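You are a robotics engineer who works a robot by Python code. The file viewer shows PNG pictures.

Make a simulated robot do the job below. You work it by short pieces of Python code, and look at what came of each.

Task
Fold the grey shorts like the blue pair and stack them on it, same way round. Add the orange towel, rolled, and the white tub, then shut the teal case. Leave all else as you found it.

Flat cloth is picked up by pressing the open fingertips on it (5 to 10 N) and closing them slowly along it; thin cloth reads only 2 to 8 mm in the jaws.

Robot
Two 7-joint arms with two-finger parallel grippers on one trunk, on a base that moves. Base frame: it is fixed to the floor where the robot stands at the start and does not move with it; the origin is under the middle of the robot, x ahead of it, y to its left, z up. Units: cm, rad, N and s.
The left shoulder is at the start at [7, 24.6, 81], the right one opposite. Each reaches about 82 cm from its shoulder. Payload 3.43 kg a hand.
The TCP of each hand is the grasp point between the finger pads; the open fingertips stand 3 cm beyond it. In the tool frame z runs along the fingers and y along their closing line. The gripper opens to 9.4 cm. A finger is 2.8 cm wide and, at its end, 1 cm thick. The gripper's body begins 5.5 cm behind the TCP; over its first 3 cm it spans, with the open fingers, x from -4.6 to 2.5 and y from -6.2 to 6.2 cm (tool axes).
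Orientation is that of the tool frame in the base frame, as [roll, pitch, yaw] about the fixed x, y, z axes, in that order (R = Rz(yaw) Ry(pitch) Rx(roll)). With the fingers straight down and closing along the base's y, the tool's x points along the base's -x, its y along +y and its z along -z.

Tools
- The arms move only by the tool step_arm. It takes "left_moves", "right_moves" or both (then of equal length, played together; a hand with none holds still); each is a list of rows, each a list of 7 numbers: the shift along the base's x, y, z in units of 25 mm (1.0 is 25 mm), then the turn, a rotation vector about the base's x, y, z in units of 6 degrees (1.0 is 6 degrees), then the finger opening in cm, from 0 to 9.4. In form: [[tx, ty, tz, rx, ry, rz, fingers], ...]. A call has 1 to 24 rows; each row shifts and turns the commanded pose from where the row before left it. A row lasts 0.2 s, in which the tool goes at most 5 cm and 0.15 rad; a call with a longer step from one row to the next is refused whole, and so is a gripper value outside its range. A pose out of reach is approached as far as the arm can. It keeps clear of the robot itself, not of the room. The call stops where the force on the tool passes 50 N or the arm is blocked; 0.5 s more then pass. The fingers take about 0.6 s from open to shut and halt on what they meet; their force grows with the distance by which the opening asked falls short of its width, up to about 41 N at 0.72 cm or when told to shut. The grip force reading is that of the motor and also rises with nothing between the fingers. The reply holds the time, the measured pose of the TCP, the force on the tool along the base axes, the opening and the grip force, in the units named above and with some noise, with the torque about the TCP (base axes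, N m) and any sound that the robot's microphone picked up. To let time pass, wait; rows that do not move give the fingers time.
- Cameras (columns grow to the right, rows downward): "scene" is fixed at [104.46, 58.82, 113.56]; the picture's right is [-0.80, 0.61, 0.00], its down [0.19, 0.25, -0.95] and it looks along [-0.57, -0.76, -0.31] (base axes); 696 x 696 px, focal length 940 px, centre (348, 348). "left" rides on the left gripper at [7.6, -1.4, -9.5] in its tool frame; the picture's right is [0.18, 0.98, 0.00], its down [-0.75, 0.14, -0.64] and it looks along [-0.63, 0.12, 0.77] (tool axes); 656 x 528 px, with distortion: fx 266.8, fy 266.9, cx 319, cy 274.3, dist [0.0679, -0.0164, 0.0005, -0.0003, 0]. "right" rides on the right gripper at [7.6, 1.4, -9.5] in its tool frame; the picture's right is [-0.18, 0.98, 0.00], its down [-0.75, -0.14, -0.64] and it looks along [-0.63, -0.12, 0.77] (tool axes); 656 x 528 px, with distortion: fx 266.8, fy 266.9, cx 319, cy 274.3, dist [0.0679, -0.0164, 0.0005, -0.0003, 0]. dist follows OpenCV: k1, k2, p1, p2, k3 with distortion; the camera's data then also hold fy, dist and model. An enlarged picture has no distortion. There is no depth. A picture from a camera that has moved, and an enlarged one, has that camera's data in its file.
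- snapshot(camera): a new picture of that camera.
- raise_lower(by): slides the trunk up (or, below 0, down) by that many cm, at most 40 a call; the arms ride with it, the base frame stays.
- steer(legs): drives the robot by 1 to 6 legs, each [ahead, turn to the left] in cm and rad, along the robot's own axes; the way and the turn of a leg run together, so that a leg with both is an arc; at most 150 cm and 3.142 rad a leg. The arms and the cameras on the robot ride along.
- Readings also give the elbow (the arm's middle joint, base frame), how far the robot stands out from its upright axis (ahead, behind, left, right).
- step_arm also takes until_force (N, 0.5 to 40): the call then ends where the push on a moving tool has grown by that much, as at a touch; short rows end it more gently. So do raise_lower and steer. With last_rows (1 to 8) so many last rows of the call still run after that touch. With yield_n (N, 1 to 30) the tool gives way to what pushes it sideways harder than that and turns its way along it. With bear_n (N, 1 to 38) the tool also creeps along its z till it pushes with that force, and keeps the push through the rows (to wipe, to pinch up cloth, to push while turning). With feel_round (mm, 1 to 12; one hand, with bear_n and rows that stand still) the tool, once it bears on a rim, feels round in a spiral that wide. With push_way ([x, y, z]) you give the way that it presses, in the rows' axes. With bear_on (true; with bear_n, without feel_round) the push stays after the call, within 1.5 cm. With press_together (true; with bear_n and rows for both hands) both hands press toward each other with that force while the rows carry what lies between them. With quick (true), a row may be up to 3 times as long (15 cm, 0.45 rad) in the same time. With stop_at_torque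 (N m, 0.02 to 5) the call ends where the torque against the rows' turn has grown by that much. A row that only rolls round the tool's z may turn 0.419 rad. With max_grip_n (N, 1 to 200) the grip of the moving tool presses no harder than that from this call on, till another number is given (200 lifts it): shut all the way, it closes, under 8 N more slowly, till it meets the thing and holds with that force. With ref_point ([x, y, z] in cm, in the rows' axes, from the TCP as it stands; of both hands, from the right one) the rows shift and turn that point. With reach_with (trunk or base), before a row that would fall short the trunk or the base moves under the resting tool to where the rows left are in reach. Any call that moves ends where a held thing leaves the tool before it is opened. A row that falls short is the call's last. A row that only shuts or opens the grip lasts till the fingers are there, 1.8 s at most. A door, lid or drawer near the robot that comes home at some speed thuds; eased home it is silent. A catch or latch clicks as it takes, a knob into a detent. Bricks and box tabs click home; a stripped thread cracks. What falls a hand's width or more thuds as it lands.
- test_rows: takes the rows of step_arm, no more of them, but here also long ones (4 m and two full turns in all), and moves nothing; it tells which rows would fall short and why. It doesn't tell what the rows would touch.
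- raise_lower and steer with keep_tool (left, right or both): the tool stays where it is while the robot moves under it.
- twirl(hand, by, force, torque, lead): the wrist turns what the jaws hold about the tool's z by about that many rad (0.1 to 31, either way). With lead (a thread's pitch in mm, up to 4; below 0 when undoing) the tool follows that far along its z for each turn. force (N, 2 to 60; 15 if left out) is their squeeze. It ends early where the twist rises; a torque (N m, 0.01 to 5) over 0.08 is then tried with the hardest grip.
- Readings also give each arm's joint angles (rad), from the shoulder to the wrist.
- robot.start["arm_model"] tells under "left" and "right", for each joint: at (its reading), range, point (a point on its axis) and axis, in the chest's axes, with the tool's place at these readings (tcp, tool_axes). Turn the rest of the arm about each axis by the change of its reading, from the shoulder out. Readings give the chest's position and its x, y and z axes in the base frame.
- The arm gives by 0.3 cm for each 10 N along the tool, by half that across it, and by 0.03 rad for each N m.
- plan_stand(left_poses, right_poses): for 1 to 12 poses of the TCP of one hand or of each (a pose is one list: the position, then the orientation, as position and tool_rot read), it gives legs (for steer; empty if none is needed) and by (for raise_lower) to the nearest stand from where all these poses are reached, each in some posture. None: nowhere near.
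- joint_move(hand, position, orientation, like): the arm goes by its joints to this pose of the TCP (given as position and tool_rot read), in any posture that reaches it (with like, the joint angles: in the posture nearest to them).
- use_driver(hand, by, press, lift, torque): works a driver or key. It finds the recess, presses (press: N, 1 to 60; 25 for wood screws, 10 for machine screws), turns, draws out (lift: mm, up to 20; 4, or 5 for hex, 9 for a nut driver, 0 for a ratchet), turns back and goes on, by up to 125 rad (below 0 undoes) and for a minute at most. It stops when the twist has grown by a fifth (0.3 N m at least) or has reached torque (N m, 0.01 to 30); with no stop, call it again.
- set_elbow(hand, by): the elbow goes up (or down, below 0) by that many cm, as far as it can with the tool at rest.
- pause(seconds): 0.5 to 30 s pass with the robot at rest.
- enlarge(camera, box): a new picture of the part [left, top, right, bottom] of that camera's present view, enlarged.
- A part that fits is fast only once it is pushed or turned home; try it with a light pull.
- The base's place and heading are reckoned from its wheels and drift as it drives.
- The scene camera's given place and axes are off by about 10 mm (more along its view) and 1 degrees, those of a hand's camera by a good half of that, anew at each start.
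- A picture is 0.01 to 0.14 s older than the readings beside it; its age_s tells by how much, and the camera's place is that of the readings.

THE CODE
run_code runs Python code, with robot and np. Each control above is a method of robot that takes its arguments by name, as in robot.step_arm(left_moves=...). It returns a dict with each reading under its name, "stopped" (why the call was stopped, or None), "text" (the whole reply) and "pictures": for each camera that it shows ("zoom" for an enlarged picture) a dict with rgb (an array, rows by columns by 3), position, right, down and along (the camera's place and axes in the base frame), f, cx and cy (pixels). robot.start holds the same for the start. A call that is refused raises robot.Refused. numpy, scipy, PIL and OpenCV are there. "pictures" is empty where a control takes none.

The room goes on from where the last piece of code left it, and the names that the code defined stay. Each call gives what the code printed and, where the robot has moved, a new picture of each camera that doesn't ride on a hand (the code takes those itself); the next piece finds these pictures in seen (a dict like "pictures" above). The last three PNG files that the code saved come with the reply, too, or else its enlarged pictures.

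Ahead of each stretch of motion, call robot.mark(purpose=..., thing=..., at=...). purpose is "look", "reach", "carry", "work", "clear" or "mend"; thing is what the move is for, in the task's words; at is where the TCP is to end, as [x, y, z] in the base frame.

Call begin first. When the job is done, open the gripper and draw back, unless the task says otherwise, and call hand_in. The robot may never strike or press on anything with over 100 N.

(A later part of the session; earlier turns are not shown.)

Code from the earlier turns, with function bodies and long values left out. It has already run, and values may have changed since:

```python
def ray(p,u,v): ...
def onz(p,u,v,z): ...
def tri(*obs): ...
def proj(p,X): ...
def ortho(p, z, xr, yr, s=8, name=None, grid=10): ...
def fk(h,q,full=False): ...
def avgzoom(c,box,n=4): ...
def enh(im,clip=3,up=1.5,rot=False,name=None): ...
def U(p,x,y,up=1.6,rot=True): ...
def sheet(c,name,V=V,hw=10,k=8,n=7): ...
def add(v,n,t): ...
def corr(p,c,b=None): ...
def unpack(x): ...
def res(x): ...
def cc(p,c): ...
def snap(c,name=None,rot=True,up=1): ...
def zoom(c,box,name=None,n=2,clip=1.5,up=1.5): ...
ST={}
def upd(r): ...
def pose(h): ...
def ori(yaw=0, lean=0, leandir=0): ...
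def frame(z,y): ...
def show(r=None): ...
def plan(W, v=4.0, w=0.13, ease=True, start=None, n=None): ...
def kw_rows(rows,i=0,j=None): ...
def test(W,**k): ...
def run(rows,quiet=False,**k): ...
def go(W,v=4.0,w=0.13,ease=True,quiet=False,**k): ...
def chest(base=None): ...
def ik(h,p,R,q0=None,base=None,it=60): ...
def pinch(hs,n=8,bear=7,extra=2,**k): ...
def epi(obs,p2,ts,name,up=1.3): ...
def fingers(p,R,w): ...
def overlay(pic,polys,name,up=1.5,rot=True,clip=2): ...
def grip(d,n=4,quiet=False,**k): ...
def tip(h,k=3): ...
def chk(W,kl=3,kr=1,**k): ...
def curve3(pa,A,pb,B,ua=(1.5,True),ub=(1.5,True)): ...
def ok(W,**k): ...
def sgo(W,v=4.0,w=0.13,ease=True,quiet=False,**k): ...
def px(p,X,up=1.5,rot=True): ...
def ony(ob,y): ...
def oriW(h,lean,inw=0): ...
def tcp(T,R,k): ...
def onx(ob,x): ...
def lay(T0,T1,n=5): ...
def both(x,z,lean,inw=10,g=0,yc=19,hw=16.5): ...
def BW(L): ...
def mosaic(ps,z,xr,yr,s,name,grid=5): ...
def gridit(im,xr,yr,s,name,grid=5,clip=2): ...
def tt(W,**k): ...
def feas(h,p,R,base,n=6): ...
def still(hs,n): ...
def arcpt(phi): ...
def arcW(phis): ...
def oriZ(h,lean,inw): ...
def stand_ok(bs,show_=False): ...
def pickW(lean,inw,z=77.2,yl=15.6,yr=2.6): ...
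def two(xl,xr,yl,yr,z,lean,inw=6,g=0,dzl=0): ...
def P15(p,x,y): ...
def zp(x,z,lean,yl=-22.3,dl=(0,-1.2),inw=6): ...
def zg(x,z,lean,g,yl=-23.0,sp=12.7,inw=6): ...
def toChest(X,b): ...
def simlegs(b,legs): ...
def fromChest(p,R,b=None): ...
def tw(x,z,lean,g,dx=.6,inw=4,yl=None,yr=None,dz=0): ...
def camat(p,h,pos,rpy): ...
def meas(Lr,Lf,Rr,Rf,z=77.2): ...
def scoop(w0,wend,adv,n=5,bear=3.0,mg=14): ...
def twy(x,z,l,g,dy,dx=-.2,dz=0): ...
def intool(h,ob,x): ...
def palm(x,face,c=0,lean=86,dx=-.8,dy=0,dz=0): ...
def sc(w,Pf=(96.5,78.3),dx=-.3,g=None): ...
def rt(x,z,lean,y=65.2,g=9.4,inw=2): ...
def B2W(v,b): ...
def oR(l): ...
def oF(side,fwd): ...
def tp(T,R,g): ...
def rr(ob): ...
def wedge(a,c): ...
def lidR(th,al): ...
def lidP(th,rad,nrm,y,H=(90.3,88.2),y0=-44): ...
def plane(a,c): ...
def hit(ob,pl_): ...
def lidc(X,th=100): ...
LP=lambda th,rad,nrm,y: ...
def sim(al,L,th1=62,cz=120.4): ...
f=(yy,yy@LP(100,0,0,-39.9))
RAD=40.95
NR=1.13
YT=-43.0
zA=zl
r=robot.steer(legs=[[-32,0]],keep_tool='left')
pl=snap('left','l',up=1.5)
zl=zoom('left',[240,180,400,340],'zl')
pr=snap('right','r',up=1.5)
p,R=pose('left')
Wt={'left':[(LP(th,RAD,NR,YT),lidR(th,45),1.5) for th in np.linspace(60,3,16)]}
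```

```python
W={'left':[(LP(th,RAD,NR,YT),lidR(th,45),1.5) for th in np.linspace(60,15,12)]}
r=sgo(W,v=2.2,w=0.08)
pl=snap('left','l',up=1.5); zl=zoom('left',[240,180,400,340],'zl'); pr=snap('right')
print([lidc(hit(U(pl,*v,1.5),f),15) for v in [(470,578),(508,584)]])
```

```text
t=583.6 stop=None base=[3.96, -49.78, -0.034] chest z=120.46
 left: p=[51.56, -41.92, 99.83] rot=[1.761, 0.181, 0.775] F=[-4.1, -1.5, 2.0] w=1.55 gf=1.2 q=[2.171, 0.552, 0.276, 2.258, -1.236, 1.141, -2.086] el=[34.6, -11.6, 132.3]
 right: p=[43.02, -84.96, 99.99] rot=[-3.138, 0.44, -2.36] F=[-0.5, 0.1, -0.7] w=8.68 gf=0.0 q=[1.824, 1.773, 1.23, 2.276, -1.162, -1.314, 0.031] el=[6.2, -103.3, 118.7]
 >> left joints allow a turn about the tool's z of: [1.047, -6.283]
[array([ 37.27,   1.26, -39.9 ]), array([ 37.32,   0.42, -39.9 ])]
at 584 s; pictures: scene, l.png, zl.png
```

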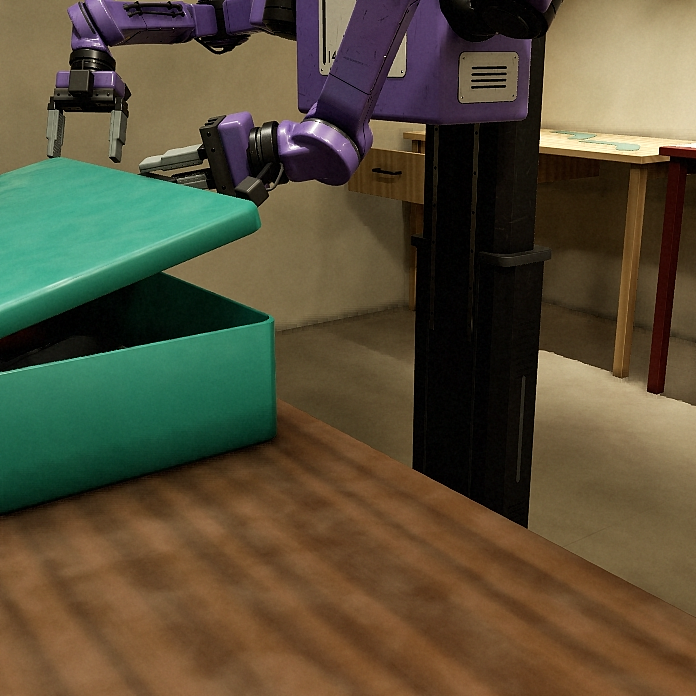

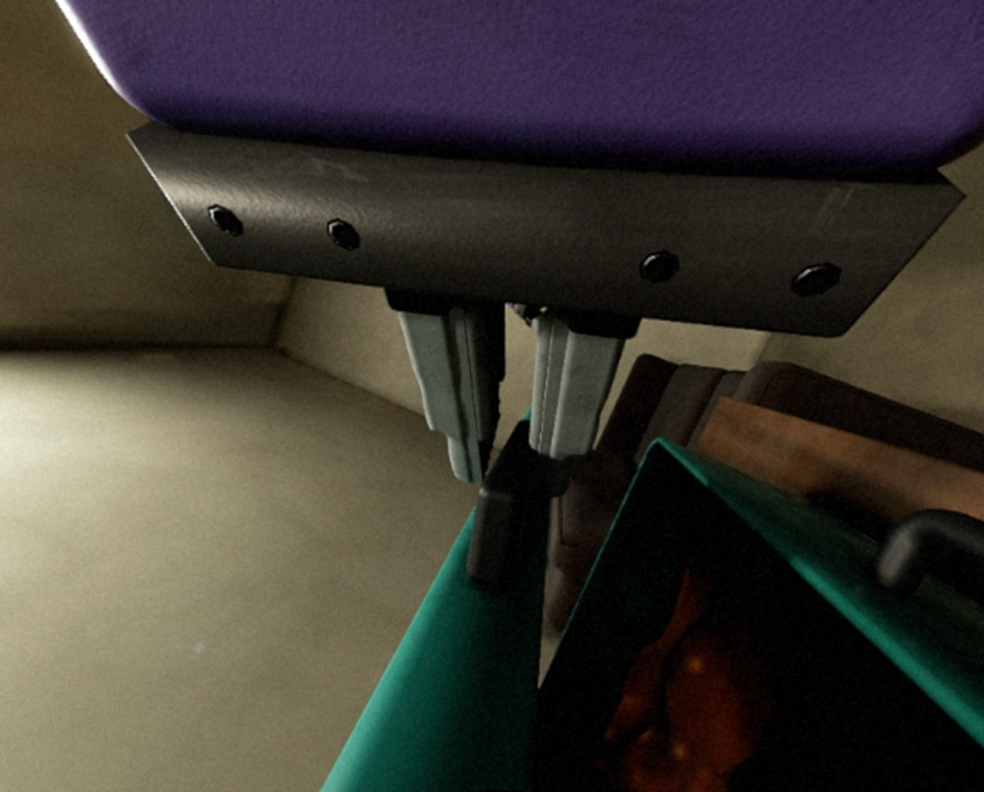

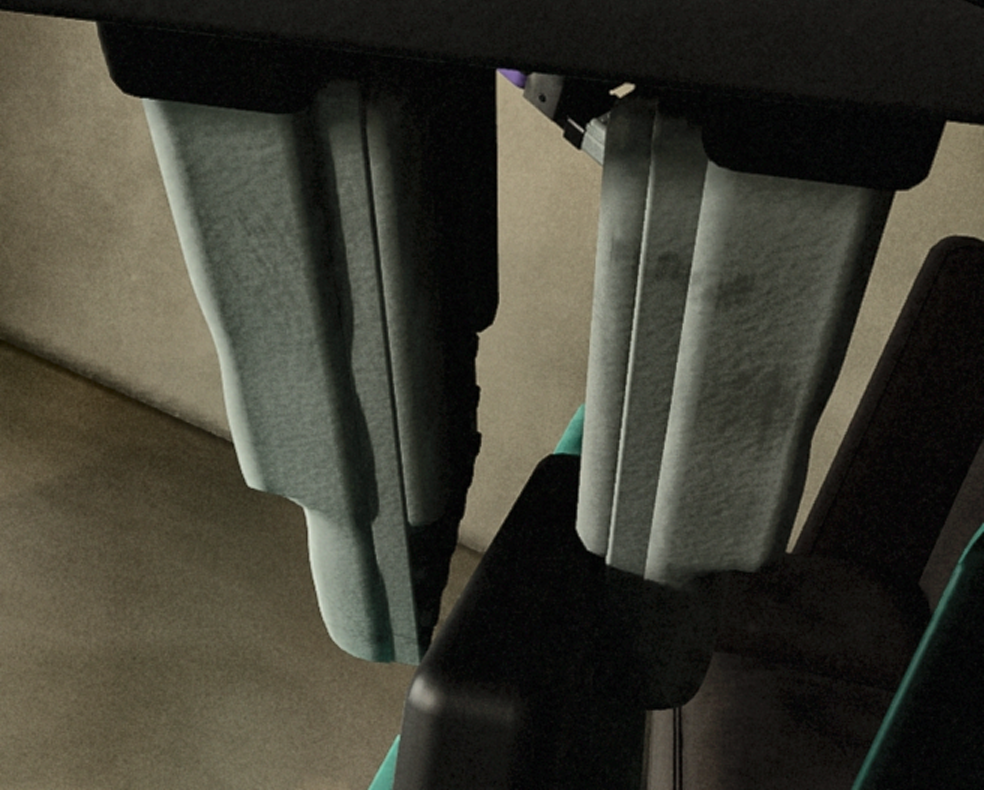

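```python
W={'left':[(LP(th,RAD+0.05,NR,YT),lidR(th,45),1.5) for th in (11,7,3)]}
r=sgo(W,v=1.6,w=0.06,quiet=True)
F1=np.array(ST['left_ft_force']); print(F1)
W={'left':[(LP(th,RAD+0.05,NR,YT),lidR(max(th,0),45),1.5) for th in (1.5,0,-1.5)]}
r=sgo(W,v=0.3,w=0.03,ease=False,until_force=10)
print(np.array(ST['left_ft_force'])-F1, lidc(pose('left')[0],0)); print(r['text'][-400:])
pl=snap('left','l',up=1.5); zl=zoom('left',[240,100,400,340],'zl')
```

```text
[-2.6  0.9  0.1]
t=588.1 stop=stopped in row 10 (left hand): the force on the tool changed by as much as was asked; the commanded pose now lies on the row's line, as far along as the tool got base=[3.96, -49.78, -0.034] chest z=120.44
 left: p=[49.84, -41.93, 89.51] rot=[1.564, 0.002, 0.757] F=[-2.9, 0.6, 6.4] w=1.58 gf=1.6 q=[1.627, 0.527, 0.393, 1.955, -1.602, 1.541, -2.473] el=[37.9, -12.6, 119.2]
 right: p=[43.03, -84.93, 99.97] rot=[-3.138, 0.438, -2.36] F=[-1.0, -0.3, -0.9] w=8.68 gf=0.0 q=[1.824, 1.773, 1.23, 2.276, -1.162, -1.314, 0.031] el=[6.2, -103.3, 118.7]
 >> left joints allow a turn about the tool's z of: [0.524, -5.411]
 >> heard: click
 >> stopped in row 10 (left hand): the force on the tool changed by as much as was asked; the commanded pose now lies on the row's line, as far along as the tool got
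[-0.3 -0.3  6.3] [ 41.     1.41 -43.08]
wn, up): [-78.5, 5.5]
robot x, y, heading: [3.96, -49.78, -0.034]
stands out: [49.0, 27.0, 46.0, 60.0]
chest position: [3.87, -49.64, 120.44]
chest axes: [[0.9994, -0.0356, 0.0001], [0.0356, 0.9994, 0.0], [-0.0001, 0.0, 1.0]]
heard: click
stopped in row 10 (left hand): the force on the tool changed by as much as was asked; the commanded pose now lies on the row's line, as far along as the tool got
at 588 s; pictures: scene, l.png, zl.png
```

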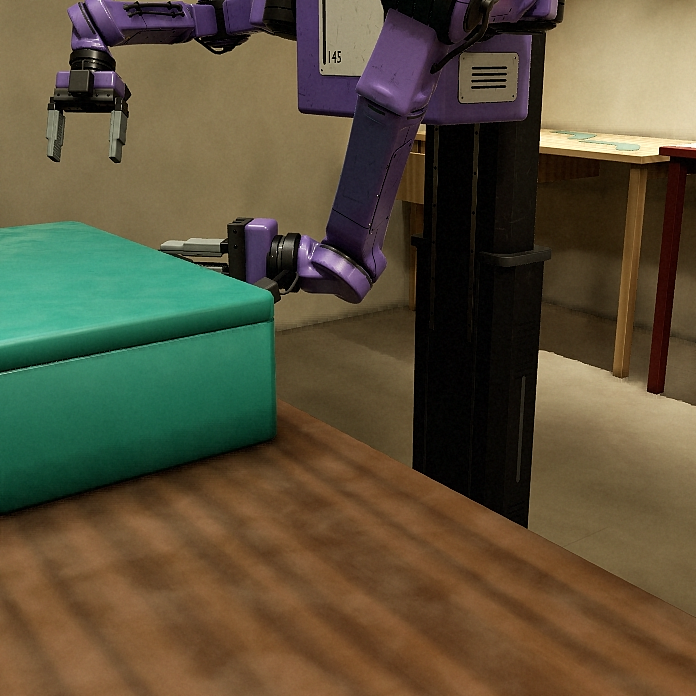

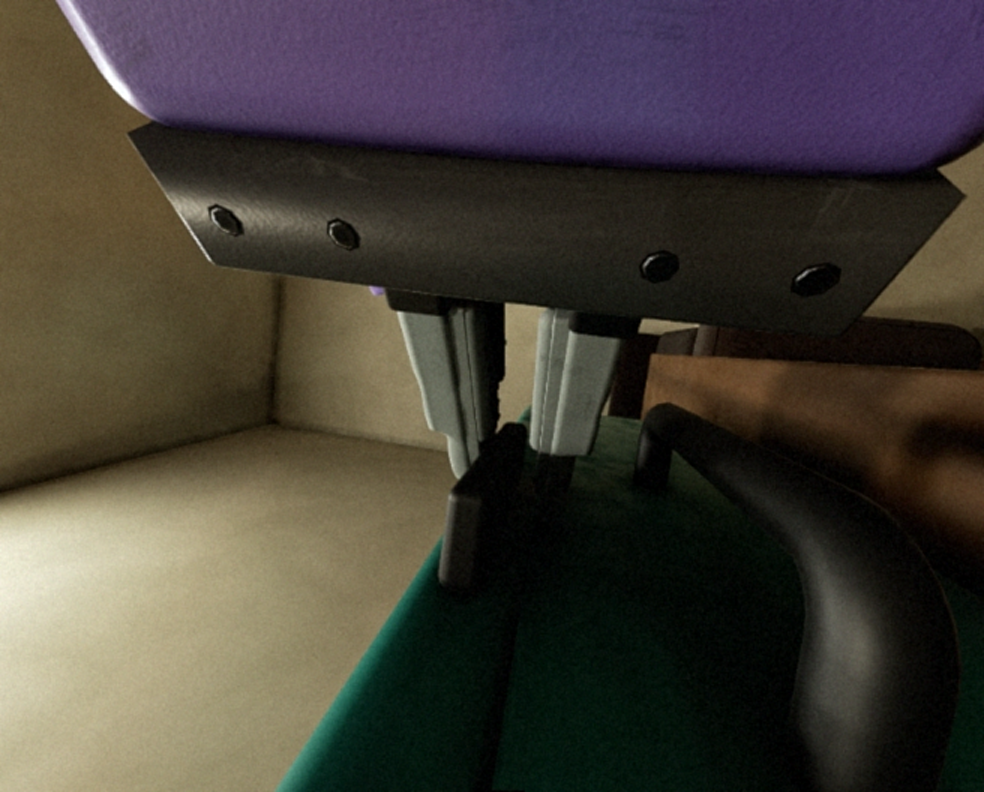

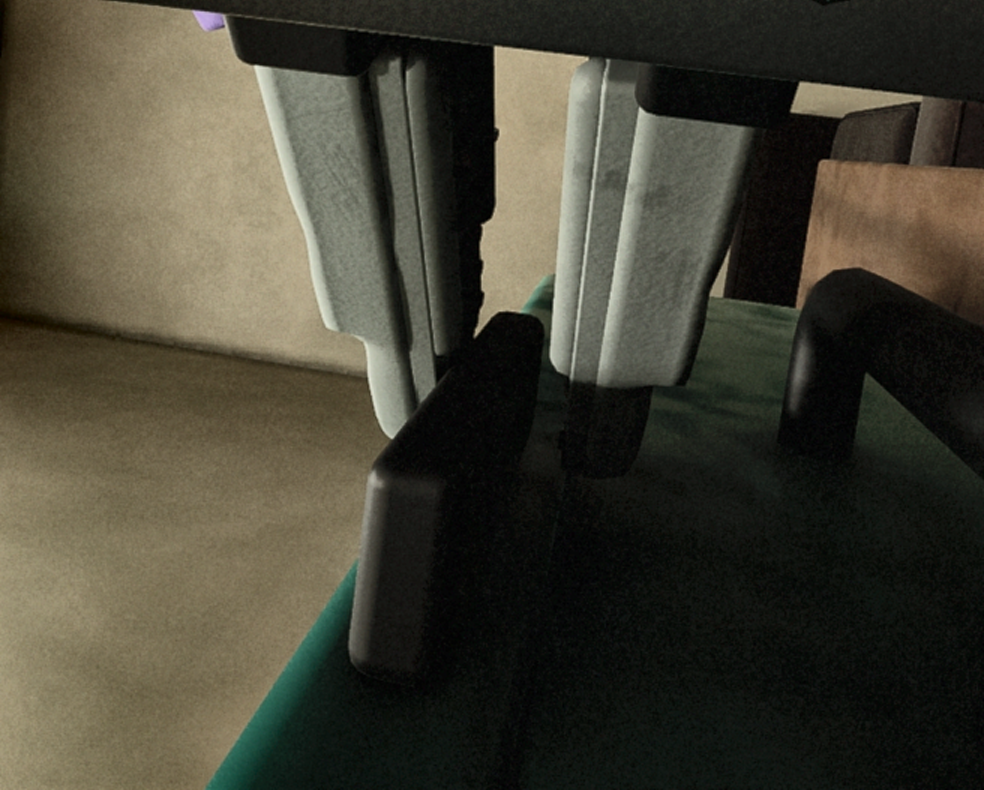

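```python
p,R=pose('left'); ax=R.apply([0,0,1])
W={'left':[(p+[0,0,0.35]-ax*0.5,R,3.0),(p+[-3,1.5,0.6],R,5.5),(p+[-10,6,3],R,8.0)]}
robot.mark(purpose='clear',thing='teal case lid',at=[float(v) for v in W['left'][-1][0]])
r=sgo(W,v=1.8,w=0.06)
b=np.array([0.,0.,0.])
zs=zoom('scene',[0,190,300,490],'zs'); pr=snap('right','r',up=1.5); pl=snap('left','l',up=1.5)
```

```text
t=590.4 stop=None base=[3.96, -49.78, -0.034] chest z=120.46
 left: p=[39.8, -35.9, 92.39] rot=[1.567, 0.002, 0.761] F=[-2.8, -0.4, 2.9] w=8.09 gf=0.1 q=[1.73, 0.803, 0.157, 2.269, -1.892, 1.625, -2.66] el=[33.1, -5.51, 120.8]
 right: p=[43.04, -84.94, 99.99] rot=[-3.138, 0.438, -2.36] F=[-1.2, -0.5, -1.0] w=8.68 gf=0.1 q=[1.824, 1.773, 1.23, 2.276, -1.162, -1.314, 0.031] el=[6.2, -103.3, 118.7]
 >> left joints allow a turn about the tool's z of: [0.349, -6.109]
at 590 s; pictures: scene, zs.png, r.png, l.png
```

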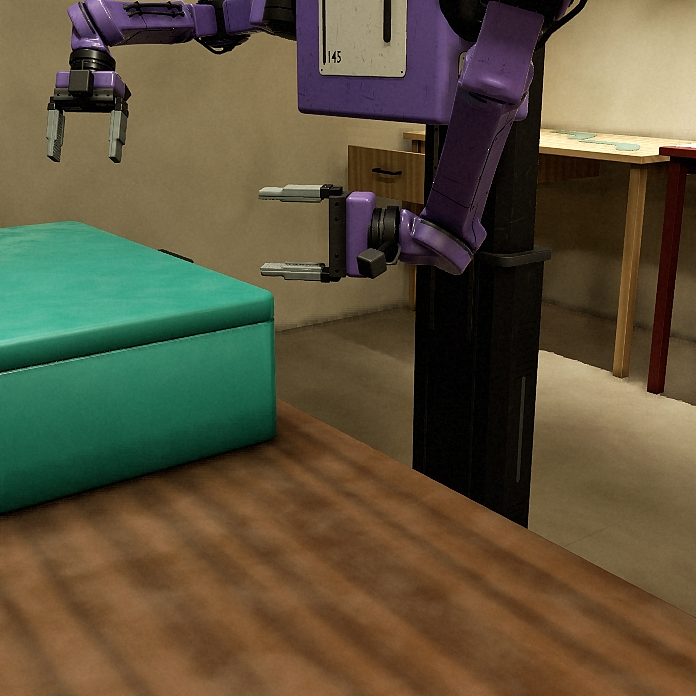

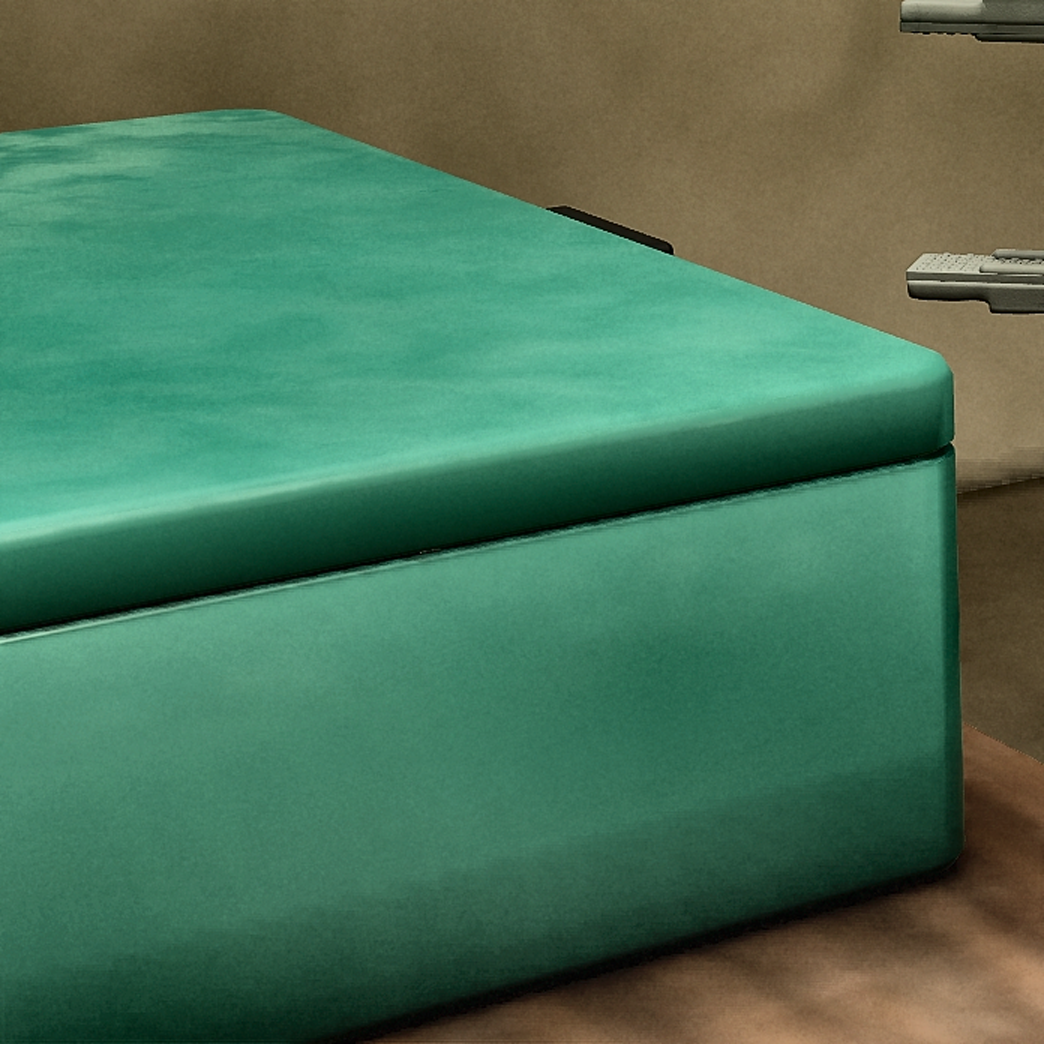

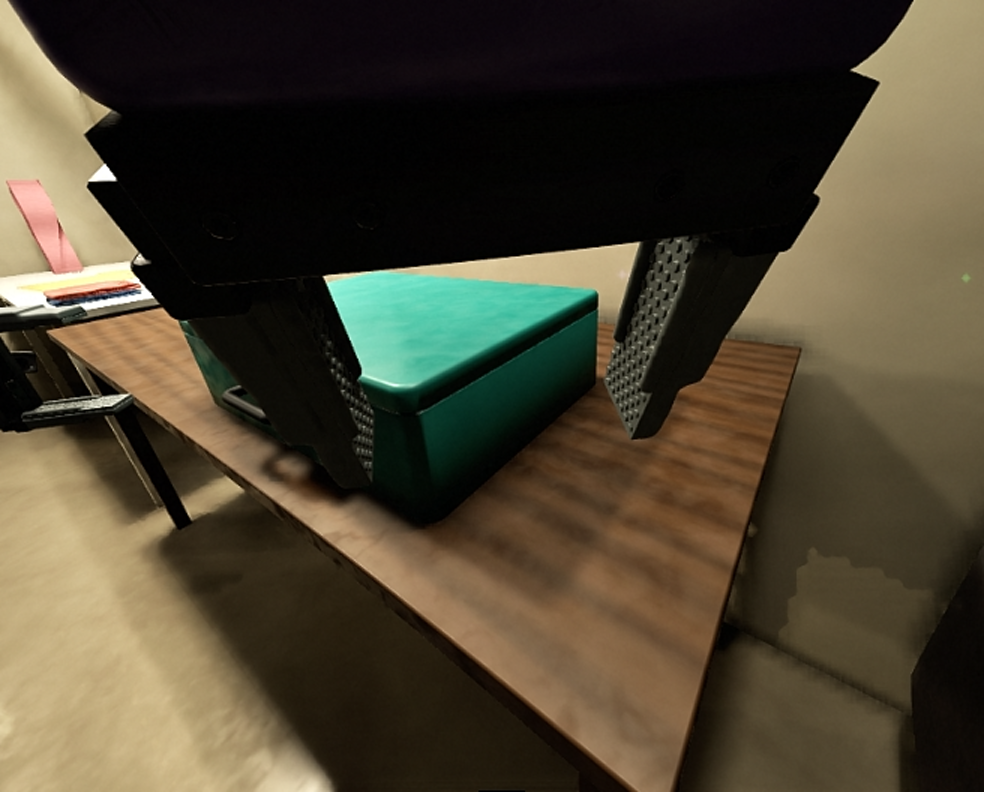

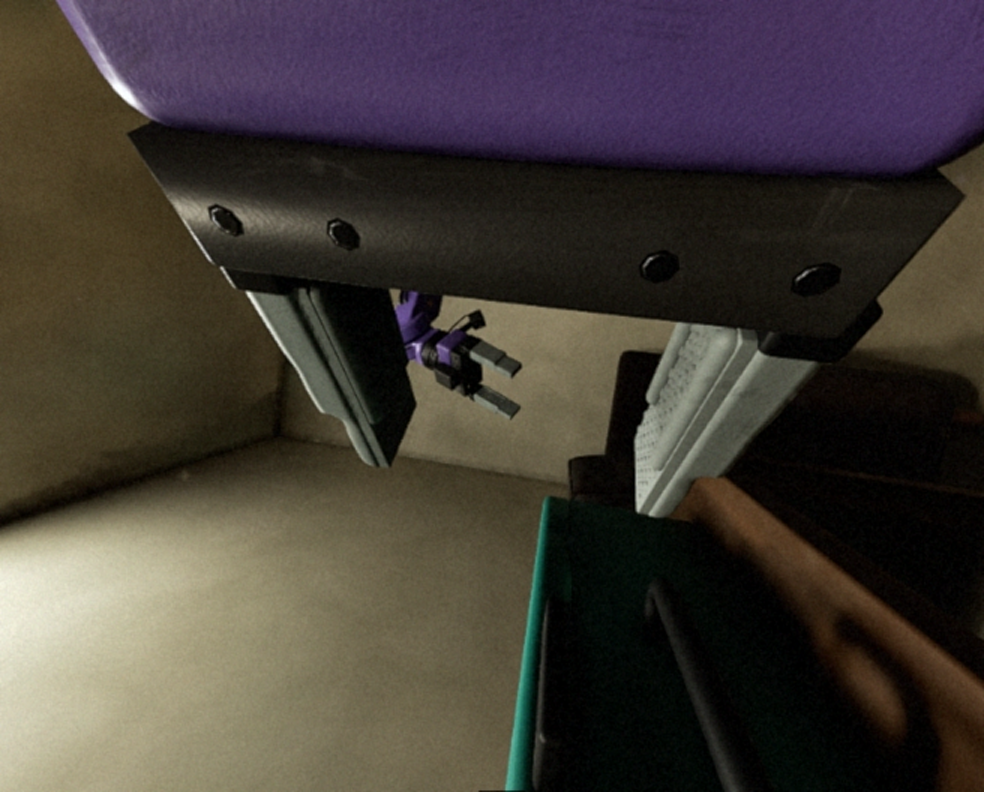

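Request:
hand_in()

```text
Handed in.
```

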